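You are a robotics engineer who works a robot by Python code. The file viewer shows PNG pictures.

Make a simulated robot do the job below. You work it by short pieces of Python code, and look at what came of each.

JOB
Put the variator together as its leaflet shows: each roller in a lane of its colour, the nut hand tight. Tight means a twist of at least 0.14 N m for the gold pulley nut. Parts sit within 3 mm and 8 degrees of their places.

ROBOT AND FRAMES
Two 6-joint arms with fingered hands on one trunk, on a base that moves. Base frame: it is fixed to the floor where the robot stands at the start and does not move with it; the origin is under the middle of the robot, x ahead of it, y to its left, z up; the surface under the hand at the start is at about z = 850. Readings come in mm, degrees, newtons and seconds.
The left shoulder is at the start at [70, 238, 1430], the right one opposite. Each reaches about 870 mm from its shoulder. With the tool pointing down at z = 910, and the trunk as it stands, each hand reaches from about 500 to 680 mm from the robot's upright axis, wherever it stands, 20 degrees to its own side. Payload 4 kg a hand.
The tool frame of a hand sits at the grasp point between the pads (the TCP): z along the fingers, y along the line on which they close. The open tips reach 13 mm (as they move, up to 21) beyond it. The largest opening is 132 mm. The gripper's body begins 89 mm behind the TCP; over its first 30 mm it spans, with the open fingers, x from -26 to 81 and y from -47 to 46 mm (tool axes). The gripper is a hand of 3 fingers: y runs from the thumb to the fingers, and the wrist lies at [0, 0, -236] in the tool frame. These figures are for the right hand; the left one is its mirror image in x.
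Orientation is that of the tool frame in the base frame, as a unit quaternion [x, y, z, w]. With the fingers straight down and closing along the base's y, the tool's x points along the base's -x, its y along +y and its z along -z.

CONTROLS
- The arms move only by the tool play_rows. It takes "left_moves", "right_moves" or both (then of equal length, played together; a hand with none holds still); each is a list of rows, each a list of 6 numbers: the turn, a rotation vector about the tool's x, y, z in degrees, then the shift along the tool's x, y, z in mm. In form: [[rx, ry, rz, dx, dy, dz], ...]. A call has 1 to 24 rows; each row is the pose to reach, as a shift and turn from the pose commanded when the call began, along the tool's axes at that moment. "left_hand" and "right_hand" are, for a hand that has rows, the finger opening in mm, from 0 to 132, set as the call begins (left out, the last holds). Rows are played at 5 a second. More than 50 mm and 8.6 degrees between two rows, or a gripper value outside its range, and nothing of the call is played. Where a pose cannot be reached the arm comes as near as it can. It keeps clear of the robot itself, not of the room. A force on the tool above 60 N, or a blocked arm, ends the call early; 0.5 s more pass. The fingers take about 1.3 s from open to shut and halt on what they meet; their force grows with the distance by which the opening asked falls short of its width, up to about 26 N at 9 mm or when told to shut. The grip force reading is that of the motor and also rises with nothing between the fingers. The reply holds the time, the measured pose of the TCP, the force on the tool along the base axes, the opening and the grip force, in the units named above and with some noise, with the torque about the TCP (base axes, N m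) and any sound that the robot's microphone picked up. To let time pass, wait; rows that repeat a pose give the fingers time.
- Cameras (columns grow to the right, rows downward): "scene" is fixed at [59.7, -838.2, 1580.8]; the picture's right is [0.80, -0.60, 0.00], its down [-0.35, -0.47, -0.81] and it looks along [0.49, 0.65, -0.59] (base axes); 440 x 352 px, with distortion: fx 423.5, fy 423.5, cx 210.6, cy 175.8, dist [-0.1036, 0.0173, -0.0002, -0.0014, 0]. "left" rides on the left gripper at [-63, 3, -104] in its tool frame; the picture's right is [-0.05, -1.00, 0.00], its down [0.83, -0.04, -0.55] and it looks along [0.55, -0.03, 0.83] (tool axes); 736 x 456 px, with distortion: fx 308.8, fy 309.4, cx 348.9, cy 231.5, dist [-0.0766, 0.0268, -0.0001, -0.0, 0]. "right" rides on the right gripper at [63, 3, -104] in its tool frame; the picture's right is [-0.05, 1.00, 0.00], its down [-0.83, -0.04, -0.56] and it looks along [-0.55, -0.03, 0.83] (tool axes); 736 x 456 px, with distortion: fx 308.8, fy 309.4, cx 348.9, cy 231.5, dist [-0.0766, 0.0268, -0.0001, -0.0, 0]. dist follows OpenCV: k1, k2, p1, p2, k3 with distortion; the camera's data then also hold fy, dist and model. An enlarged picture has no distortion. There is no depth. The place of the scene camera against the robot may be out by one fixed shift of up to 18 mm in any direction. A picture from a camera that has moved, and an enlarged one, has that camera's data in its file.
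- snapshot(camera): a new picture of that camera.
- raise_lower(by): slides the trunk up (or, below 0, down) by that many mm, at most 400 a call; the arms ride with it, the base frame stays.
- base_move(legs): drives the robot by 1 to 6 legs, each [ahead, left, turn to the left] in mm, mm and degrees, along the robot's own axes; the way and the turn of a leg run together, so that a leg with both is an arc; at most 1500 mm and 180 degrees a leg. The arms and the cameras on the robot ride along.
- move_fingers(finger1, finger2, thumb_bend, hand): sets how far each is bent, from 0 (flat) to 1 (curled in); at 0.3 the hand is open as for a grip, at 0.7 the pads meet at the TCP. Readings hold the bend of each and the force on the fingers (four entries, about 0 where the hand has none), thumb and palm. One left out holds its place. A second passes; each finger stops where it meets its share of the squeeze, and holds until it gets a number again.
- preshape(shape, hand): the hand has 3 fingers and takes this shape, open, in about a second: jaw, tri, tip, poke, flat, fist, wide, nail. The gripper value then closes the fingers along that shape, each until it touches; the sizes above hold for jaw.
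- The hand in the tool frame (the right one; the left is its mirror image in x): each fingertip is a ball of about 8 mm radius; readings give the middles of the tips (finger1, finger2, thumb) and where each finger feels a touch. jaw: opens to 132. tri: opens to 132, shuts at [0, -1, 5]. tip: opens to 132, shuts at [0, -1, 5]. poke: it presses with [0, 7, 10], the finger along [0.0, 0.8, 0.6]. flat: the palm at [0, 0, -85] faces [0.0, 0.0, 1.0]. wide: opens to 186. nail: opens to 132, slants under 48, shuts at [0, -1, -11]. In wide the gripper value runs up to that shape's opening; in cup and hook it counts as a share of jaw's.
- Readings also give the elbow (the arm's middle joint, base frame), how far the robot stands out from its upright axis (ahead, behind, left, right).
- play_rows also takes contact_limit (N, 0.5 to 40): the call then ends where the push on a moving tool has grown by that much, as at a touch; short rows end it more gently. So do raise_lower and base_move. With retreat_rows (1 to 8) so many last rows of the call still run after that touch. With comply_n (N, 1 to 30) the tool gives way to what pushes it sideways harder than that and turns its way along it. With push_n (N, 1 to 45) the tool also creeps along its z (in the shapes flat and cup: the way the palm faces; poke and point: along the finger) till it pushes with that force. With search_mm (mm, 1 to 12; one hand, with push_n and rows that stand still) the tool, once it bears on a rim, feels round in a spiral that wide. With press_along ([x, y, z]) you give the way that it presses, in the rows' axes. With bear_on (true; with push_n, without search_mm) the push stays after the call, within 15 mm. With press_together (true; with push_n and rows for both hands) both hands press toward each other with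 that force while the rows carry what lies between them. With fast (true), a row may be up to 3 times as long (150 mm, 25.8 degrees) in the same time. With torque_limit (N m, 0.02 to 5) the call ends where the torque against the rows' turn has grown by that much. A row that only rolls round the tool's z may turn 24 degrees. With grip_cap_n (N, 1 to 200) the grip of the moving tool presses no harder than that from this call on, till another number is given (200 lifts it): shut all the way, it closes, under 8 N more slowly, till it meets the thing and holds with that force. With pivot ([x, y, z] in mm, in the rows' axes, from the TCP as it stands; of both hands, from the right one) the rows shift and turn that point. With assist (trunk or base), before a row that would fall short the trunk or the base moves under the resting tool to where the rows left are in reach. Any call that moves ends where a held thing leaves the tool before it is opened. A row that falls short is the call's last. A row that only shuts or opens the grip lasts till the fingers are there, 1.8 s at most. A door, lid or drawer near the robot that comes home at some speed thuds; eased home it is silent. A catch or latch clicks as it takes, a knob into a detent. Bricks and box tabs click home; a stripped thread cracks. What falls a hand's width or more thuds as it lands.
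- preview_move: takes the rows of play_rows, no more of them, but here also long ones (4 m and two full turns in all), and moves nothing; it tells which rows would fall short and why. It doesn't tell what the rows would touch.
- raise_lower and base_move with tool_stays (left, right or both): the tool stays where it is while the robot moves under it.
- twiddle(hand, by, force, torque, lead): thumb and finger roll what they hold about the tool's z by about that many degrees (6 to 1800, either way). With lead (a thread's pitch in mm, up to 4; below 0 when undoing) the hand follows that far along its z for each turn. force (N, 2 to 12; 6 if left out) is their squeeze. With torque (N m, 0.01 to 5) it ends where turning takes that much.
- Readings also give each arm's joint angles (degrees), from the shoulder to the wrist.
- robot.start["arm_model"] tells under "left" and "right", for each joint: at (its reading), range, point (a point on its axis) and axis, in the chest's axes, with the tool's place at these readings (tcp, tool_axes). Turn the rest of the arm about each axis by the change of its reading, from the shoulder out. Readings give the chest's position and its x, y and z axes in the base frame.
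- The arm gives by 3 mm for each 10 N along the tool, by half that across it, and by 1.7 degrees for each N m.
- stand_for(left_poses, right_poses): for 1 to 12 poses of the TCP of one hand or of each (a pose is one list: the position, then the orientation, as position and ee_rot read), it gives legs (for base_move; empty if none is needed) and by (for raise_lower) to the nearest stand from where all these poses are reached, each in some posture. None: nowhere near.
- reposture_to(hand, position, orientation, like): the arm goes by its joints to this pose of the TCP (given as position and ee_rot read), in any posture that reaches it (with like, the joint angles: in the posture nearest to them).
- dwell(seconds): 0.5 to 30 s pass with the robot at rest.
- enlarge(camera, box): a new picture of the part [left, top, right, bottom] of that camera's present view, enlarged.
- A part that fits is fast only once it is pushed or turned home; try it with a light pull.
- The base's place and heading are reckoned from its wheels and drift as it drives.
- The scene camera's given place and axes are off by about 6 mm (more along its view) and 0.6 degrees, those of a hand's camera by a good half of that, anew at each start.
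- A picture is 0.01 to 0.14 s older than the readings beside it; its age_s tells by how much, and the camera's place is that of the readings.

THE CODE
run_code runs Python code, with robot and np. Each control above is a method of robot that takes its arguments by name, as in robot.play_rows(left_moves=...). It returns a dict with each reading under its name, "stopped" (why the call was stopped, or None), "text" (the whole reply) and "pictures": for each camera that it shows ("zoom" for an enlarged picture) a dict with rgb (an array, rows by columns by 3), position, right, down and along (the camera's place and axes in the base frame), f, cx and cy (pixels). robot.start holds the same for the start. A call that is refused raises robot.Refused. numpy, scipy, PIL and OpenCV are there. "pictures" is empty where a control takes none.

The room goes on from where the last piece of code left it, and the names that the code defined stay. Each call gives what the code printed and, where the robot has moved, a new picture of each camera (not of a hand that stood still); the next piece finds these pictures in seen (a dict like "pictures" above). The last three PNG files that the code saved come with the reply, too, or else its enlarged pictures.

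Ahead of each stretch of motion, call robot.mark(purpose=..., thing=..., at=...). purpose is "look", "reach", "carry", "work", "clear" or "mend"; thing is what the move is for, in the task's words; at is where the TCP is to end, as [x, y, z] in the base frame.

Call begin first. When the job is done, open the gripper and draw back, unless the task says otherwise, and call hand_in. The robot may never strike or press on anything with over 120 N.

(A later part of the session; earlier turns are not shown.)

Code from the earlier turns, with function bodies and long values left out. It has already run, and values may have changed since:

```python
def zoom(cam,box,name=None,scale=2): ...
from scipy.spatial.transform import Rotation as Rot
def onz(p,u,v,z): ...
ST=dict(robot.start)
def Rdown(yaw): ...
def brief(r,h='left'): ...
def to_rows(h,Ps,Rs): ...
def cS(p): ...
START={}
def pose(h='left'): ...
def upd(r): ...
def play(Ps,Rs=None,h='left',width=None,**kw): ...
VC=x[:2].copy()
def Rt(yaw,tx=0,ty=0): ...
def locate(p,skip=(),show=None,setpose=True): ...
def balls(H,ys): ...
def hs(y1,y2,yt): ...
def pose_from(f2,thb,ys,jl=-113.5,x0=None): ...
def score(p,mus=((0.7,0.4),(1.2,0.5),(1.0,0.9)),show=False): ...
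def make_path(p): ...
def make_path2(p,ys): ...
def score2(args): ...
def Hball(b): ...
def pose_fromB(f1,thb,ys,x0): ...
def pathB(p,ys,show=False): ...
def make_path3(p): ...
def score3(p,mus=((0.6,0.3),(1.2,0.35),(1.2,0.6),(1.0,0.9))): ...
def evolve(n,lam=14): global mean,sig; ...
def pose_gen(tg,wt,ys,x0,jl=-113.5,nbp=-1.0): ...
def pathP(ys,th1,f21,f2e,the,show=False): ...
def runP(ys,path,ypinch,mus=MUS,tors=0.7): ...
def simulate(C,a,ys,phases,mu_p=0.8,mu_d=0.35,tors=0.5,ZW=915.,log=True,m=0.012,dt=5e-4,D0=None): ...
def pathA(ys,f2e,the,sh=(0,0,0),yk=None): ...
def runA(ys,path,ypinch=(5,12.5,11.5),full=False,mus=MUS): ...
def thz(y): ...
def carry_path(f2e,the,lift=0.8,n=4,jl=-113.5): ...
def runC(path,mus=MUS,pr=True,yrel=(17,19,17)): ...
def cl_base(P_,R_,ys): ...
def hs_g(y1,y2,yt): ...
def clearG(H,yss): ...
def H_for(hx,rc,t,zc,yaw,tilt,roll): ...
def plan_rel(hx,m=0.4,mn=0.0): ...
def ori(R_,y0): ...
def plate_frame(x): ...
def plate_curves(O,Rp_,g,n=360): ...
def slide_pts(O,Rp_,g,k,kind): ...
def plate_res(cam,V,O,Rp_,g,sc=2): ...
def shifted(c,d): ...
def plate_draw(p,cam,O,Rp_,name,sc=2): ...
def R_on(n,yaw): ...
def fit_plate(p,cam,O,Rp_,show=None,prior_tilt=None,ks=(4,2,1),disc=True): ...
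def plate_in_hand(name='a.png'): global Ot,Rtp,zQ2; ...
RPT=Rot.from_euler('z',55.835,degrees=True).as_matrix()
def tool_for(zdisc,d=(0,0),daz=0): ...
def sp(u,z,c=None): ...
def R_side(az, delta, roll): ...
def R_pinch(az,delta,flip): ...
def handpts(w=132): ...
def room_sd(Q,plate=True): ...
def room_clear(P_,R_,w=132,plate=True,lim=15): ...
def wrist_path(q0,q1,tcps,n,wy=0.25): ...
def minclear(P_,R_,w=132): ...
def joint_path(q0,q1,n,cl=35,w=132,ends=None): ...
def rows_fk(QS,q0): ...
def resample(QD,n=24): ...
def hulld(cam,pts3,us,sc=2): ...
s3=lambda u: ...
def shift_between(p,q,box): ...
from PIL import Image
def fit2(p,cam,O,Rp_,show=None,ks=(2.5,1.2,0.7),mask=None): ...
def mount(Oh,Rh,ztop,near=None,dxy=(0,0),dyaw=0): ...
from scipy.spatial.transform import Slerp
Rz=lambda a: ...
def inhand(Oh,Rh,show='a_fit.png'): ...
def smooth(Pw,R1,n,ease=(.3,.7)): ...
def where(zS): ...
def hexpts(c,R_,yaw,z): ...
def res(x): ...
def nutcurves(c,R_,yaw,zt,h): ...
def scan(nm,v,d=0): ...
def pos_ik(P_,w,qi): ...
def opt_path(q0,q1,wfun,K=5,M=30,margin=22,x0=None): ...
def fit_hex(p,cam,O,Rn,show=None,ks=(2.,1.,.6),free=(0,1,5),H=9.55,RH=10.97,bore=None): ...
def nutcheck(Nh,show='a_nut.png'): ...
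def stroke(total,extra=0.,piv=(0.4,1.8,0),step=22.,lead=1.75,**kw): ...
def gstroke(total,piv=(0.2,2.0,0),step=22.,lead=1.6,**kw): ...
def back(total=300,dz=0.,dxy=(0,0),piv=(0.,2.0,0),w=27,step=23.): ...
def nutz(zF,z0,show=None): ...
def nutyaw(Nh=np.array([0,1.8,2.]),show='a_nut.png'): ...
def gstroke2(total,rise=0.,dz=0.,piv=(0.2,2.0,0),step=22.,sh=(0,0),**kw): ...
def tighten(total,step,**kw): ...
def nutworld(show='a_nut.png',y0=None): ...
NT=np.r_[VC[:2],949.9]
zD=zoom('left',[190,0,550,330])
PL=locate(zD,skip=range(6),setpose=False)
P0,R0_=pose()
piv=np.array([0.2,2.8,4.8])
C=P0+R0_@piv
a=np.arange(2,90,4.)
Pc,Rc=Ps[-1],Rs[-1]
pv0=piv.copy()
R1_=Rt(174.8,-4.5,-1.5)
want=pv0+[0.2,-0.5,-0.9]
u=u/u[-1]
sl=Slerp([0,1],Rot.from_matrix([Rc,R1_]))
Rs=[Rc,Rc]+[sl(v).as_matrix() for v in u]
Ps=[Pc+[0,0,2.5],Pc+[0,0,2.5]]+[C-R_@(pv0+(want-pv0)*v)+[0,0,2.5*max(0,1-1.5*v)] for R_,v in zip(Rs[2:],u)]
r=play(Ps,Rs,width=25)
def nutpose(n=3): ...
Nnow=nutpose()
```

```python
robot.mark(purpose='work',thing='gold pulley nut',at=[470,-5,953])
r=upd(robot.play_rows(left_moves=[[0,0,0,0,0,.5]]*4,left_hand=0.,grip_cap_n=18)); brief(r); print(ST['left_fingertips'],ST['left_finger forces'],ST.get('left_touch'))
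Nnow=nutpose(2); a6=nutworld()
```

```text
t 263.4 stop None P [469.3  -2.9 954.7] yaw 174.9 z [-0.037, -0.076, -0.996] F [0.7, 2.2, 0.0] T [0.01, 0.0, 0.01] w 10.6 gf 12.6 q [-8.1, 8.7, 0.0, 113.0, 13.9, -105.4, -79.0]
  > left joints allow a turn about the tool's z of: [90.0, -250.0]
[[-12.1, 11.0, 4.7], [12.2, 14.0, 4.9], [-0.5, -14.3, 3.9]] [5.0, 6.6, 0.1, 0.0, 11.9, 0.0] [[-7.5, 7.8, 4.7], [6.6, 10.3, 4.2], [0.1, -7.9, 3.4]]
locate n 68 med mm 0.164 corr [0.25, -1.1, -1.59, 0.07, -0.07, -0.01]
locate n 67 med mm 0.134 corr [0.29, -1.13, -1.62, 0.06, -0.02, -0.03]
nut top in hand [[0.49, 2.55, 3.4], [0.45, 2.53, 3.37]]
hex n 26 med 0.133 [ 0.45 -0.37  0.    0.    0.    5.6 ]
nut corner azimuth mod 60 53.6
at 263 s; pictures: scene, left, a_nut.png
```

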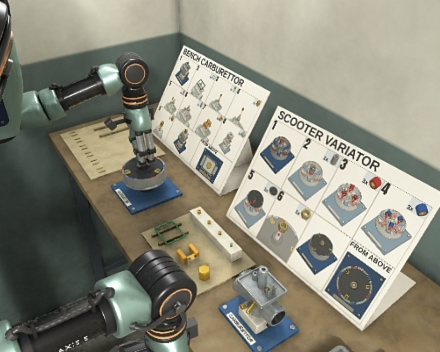

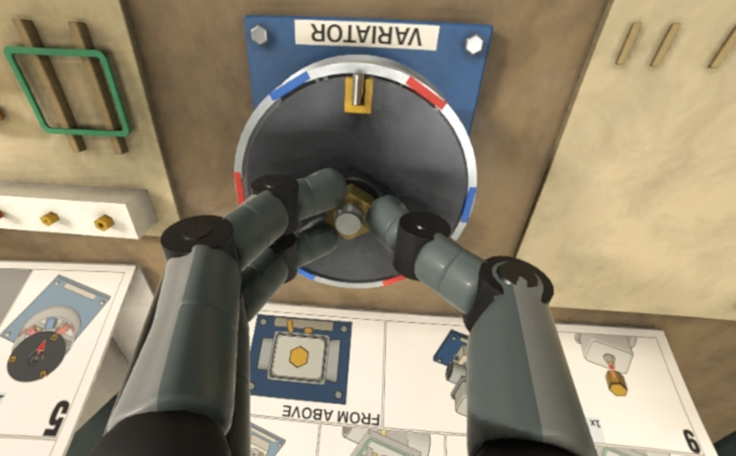

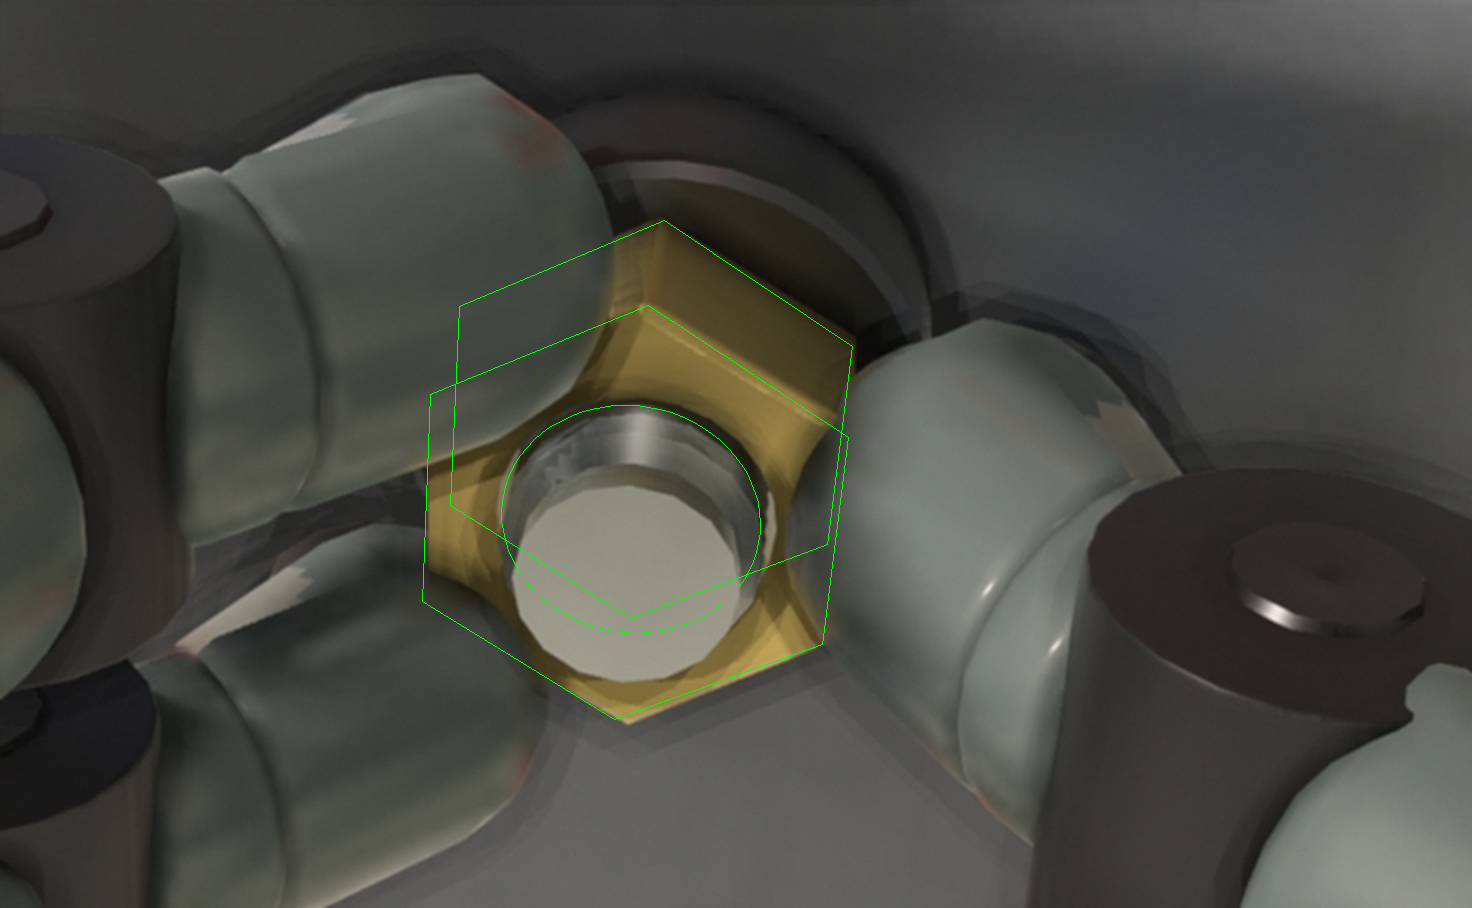

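```python
P0,R0_=pose(); piv=np.array([0.4,2.4,3.5]); C=P0+R0_@piv; a=np.r_[3,np.arange(9,46,7.)]
Rs=[Rz(-v)@R0_ for v in a]; Ps=[C-R_@piv for R_ in Rs]
robot.mark(purpose='work',thing='gold pulley nut',at=[471,-5,953])
r=play(Ps,Rs,torque_limit=0.2); print(ST['left_fingertips'],ST['left_finger forces'],ST.get('left_touch'))
Nnow=nutpose(1); a7=nutworld()
```

```text
t 264.7 stop stopped in row 4 (left hand): the torque grew by the amount asked; the commanded pose is now the measured one P [471.7  -4.2 953.4] yaw 160.4 z [-0.056, -0.065, -0.996] F [0.6, 2.0, 1.2] T [0.01, 0.0, 0.13] w 10.5 gf 18.5 q [-7.0, 8.2, 0.0, 111.8, 13.1, -106.7, -94.1]
  > left joints allow a turn about the tool's z of: [70.0, -260.0]
  > stopped in row 4 (left hand): the torque grew by the amount asked; the commanded pose is now the measured one
[[-12.1, 11.0, 4.7], [12.1, 13.5, 4.9], [-0.5, -14.3, 3.9]] [10.0, 14.3, 0.0, 0.0, 17.4, 0.0] [[-7.9, 7.9, 4.2], [7.2, 9.8, 4.1], [1.4, -7.2, 3.8]]
locate n 58 med mm 0.122 corr [-0.73, 0.09, -0.68, 0.05, -0.02, -0.11]
nut top in hand [[-0.19, 2.77, 3.05]]
hex n 27 med 0.136 [-0.32 -0.7   0.    0.    0.    3.81]
nut corner azimuth mod 60 49.8
at 265 s; pictures: scene, left, a_nut.png
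```

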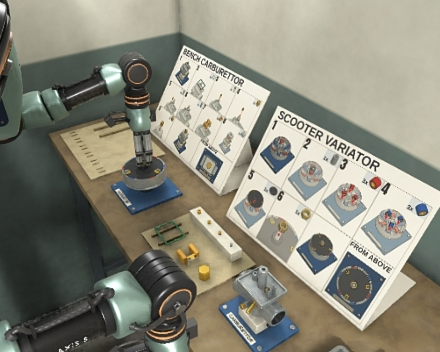

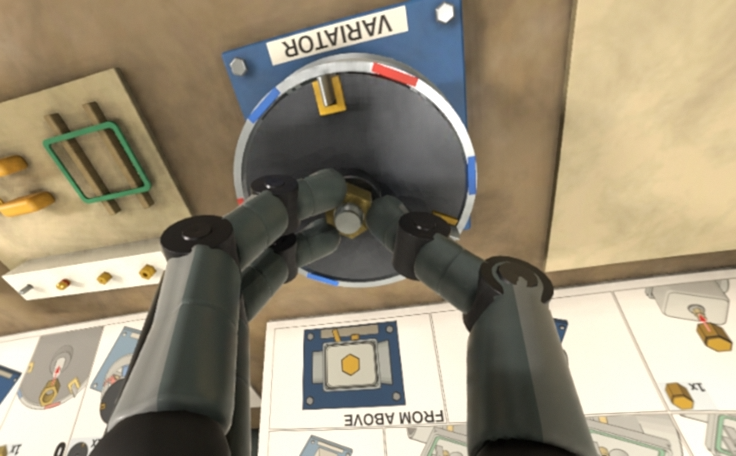

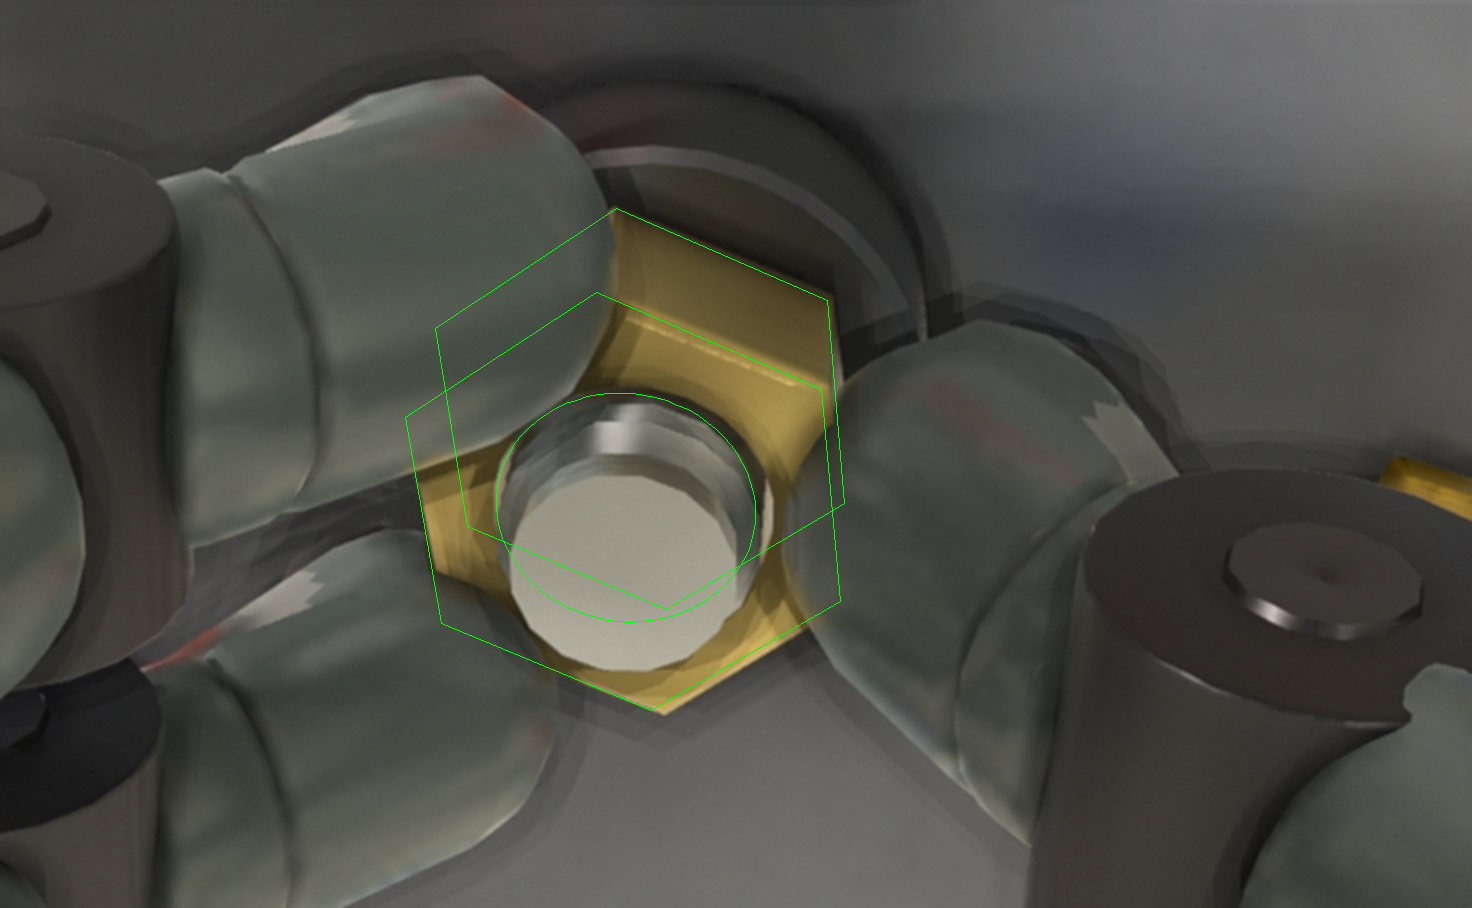

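```python
P0,R0_=pose(); R1_=Rdown(150)
X=[P0,P0+[0,0,8],P0+[-1,4,22],P0+[-6,24,32],P0+[-15,55,34],P0+[-25,88,34],P0+[-33,115,33],P0+[-37,128,32]]
uu=[0,0,.1,.3,.55,.78,.93,1]; sl=Slerp([0,1],Rot.from_matrix([R0_,R1_])); Rs=[sl(v).as_matrix() for v in uu]
t=robot.preview_move(left_moves=to_rows('left',X,Rs))['text']; print(t[:300])
if 'short' not in t:
    robot.mark(purpose='clear',thing='gold pulley nut',at=X[-1].round().tolist())
    r=play(X,Rs,width=46,grip_cap_n=200)
    zE=zoom('scene',[112,143,174,193]); Image.fromarray(zE['rgb']).resize((1320,1064),Image.LANCZOS).save('a_end.png')
    zG=zoom('scene',[131,150,157,171]); Image.fromarray(zG['rgb']).resize((1320,1066),Image.LANCZOS).save('a_gap.png')
```

```text
every row is in reach
left fingertips at the last pose, as now bent (base frame): [[419.0, 120.0, 981.0], [439.0, 106.0, 981.0], [442.0, 135.0, 982.0]]
t 267.9 stop None P [435.  122.6 986.9] yaw 149.7 z [0.005, -0.005, -1.0] F [-0.3, -0.6, 0.2] T [0.03, 0.02, 0.01] w 45.7 gf 0.0 q [-25.6, 50.6, 0.0, 123.0, 44.3, -86.7, -83.9]
  > left joints allow a turn about the tool's z of: [80.0, -250.0]
at 268 s; pictures: scene, left, a_end.png, a_gap.png
```

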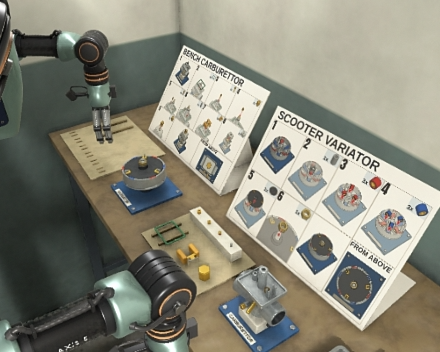

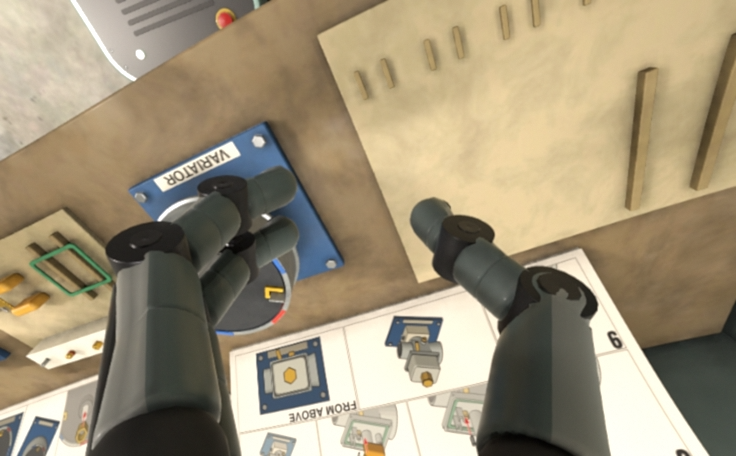

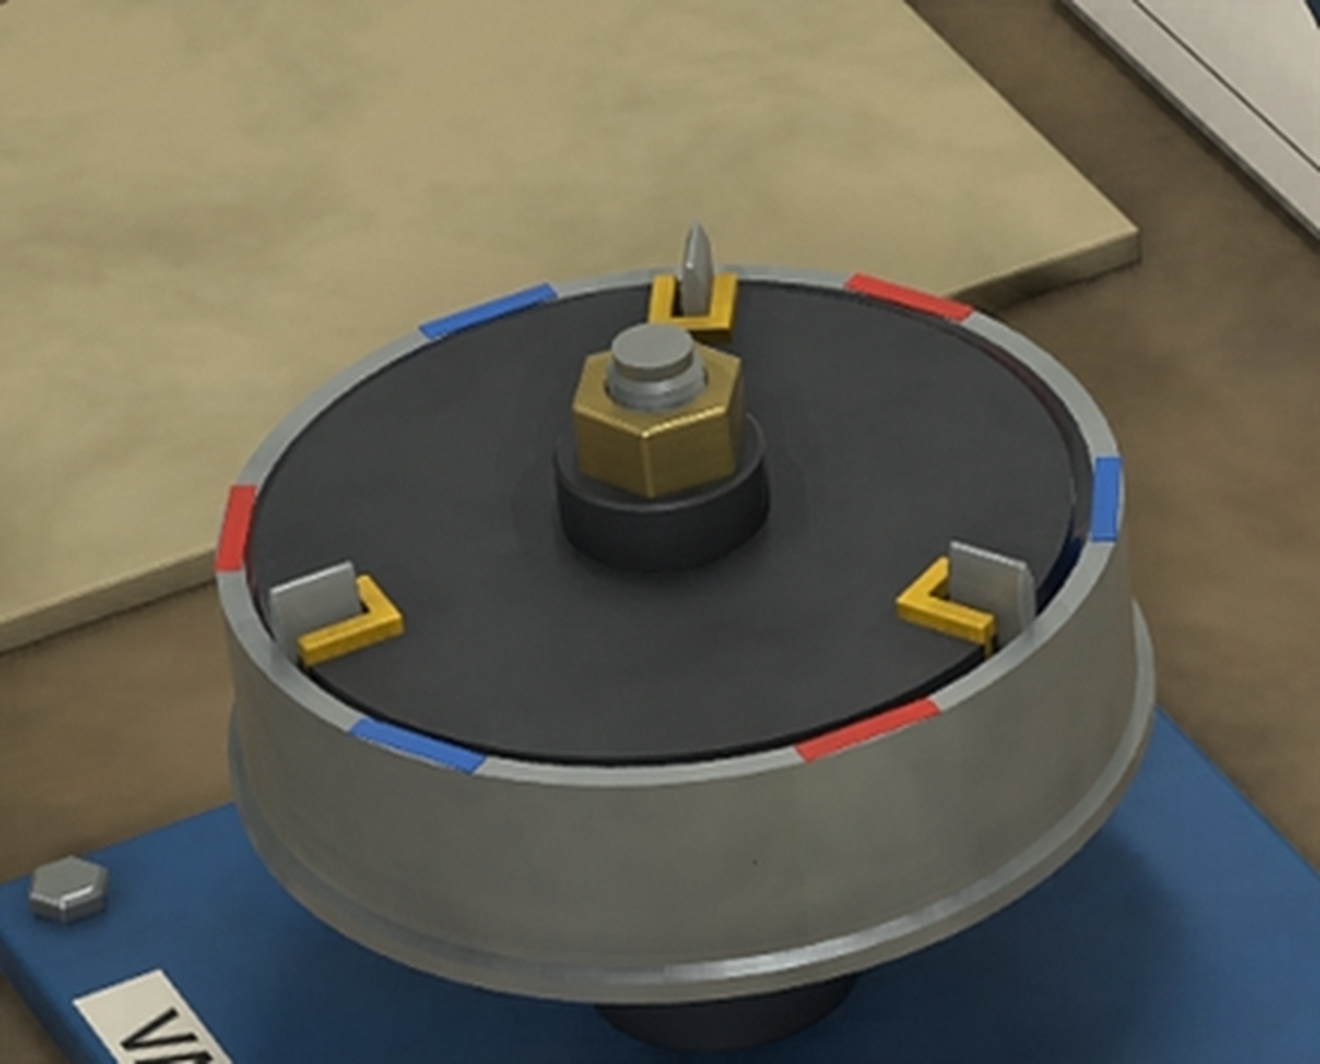

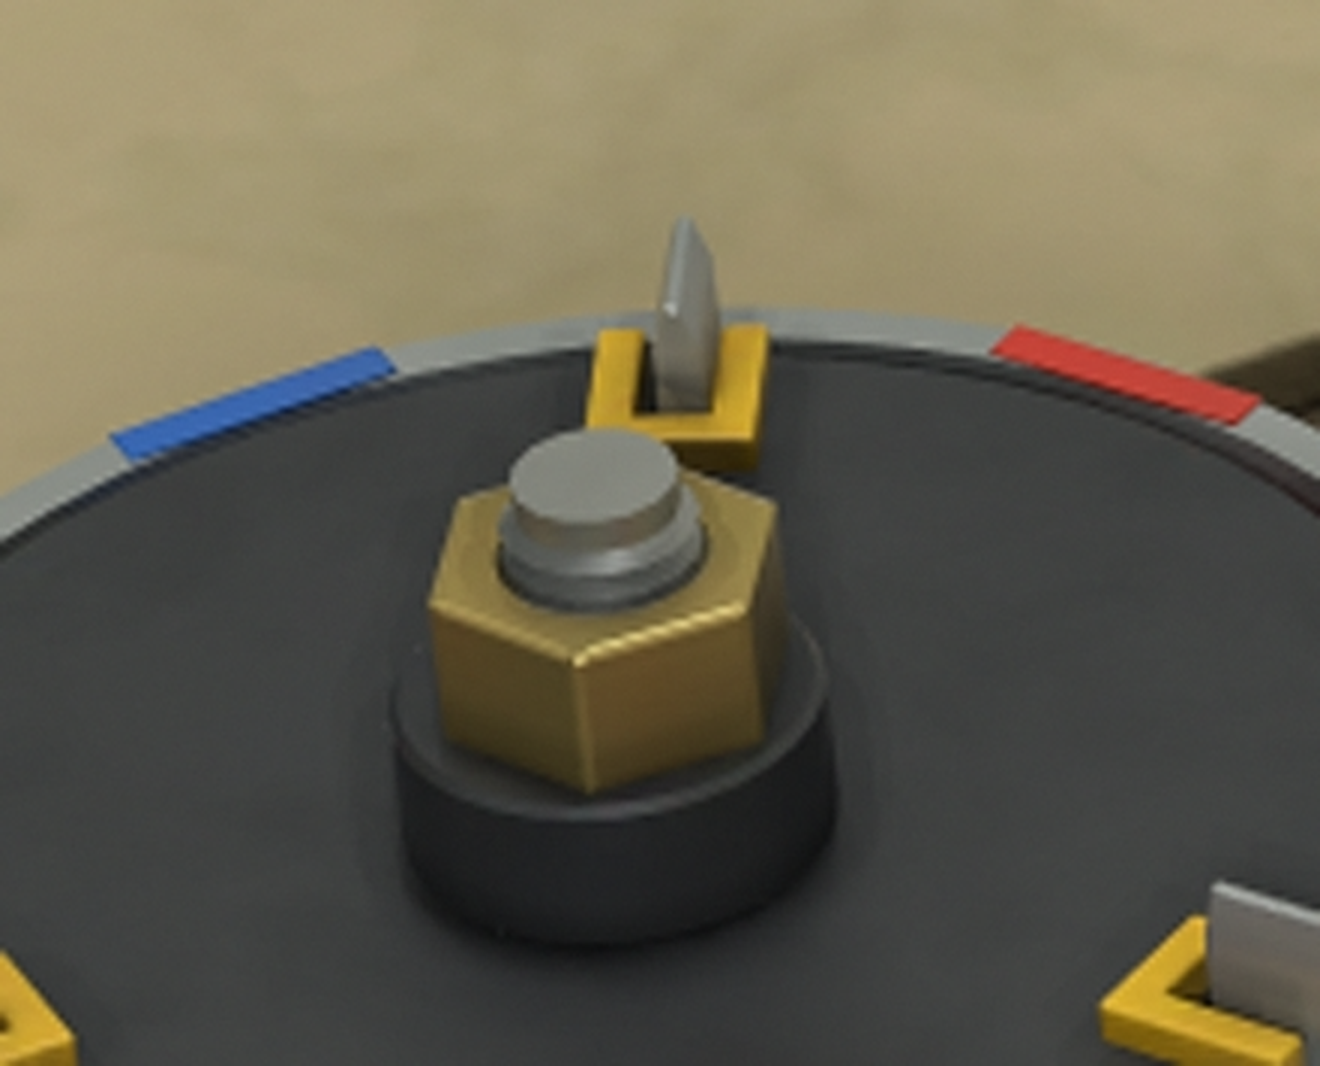

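```python
cG=cS(zG)
for nm,uv in (('front',(579,662)),('left',(430,602)),('right',(746,606))):
    X_=onz(cG,(uv[0]+.5)*zG['rgb'].shape[1]/1320-.5,(uv[1]+.5)*zG['rgb'].shape[0]/1066-.5,949.9); print(nm,X_); globals()['c_'+nm]=X_
for a_,b_ in ((c_left,c_front),(c_front,c_right)): d=b_-a_; print('edge az mod 60',round(np.degrees(np.arctan2(d[1],d[0]))%60,1))
O7,R7=fit2(zE,cS(zE),np.r_[VC[:2],930.3],RPT,ks=(1.2,.8,.6)); d=O7-cS(zE)['position']; print('plate',O7+d*(930.3-O7[2])/d[2],R7[:,2].round(3))
a_=robot.start['pictures']['scene']['rgb']; b_=robot.snapshot(camera='scene')['pictures']['scene']['rgb']
Image.fromarray(np.hstack([a_,b_])).resize((1760,704),Image.LANCZOS).save('a_cmp.png')
```

```text
front [463.77 -16.17 949.9 ]
left [459.86  -5.3  949.9 ]
right [474.57 -17.08 949.9 ]
edge az mod 60 49.8
edge az mod 60 55.2
plate n 120 med 0.093 corr [-1.36 -2.08  2.26  0.42  0.35 -0.11]
plate [469.79  -5.92 930.3 ] [ 0.01 -0.01  1.  ]
at 268 s; pictures: a_cmp.png
```

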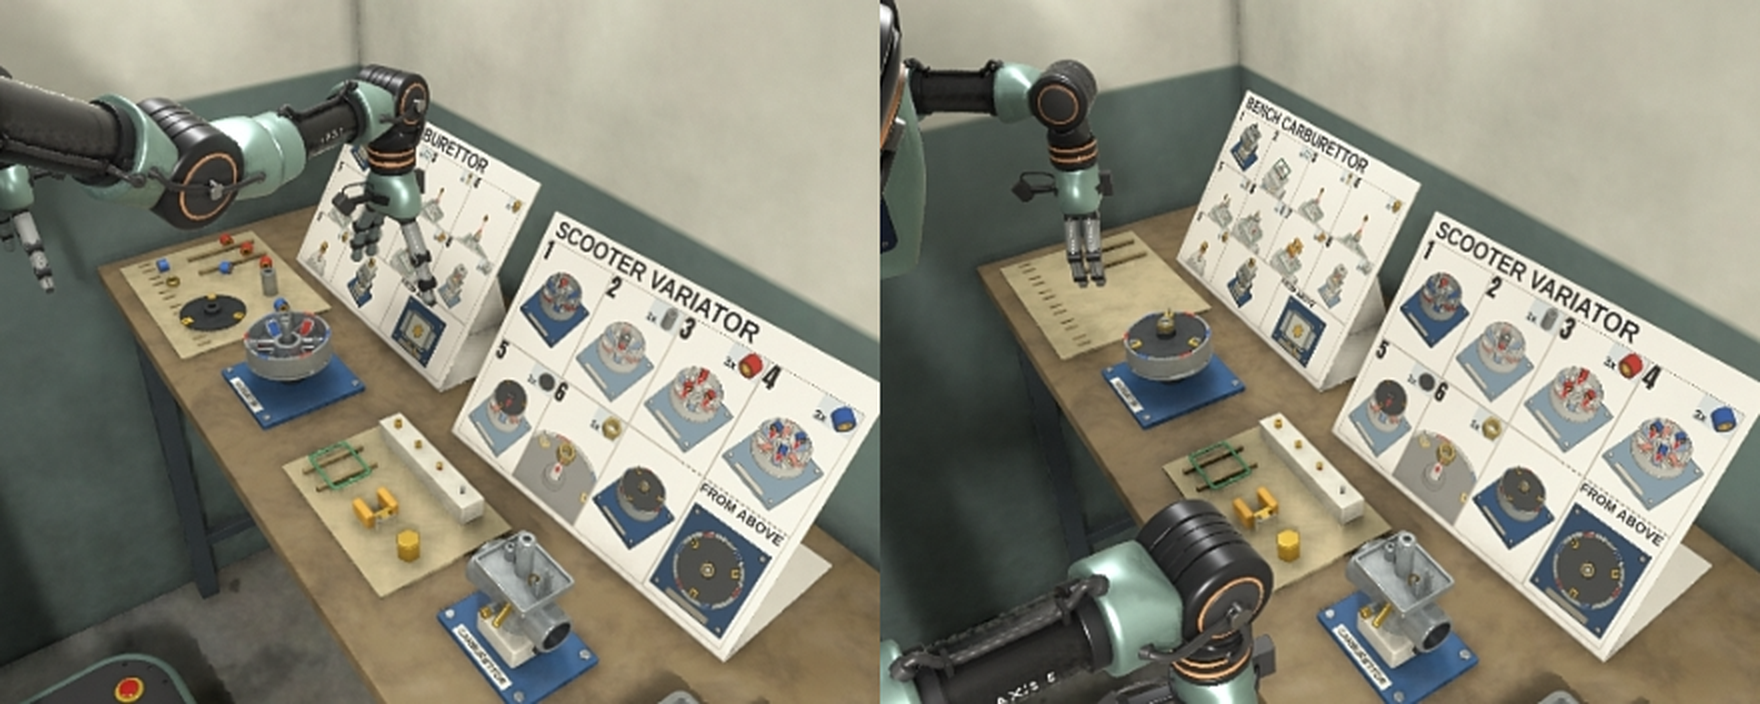

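Request:
hand_in()

```text
Handed in.
```

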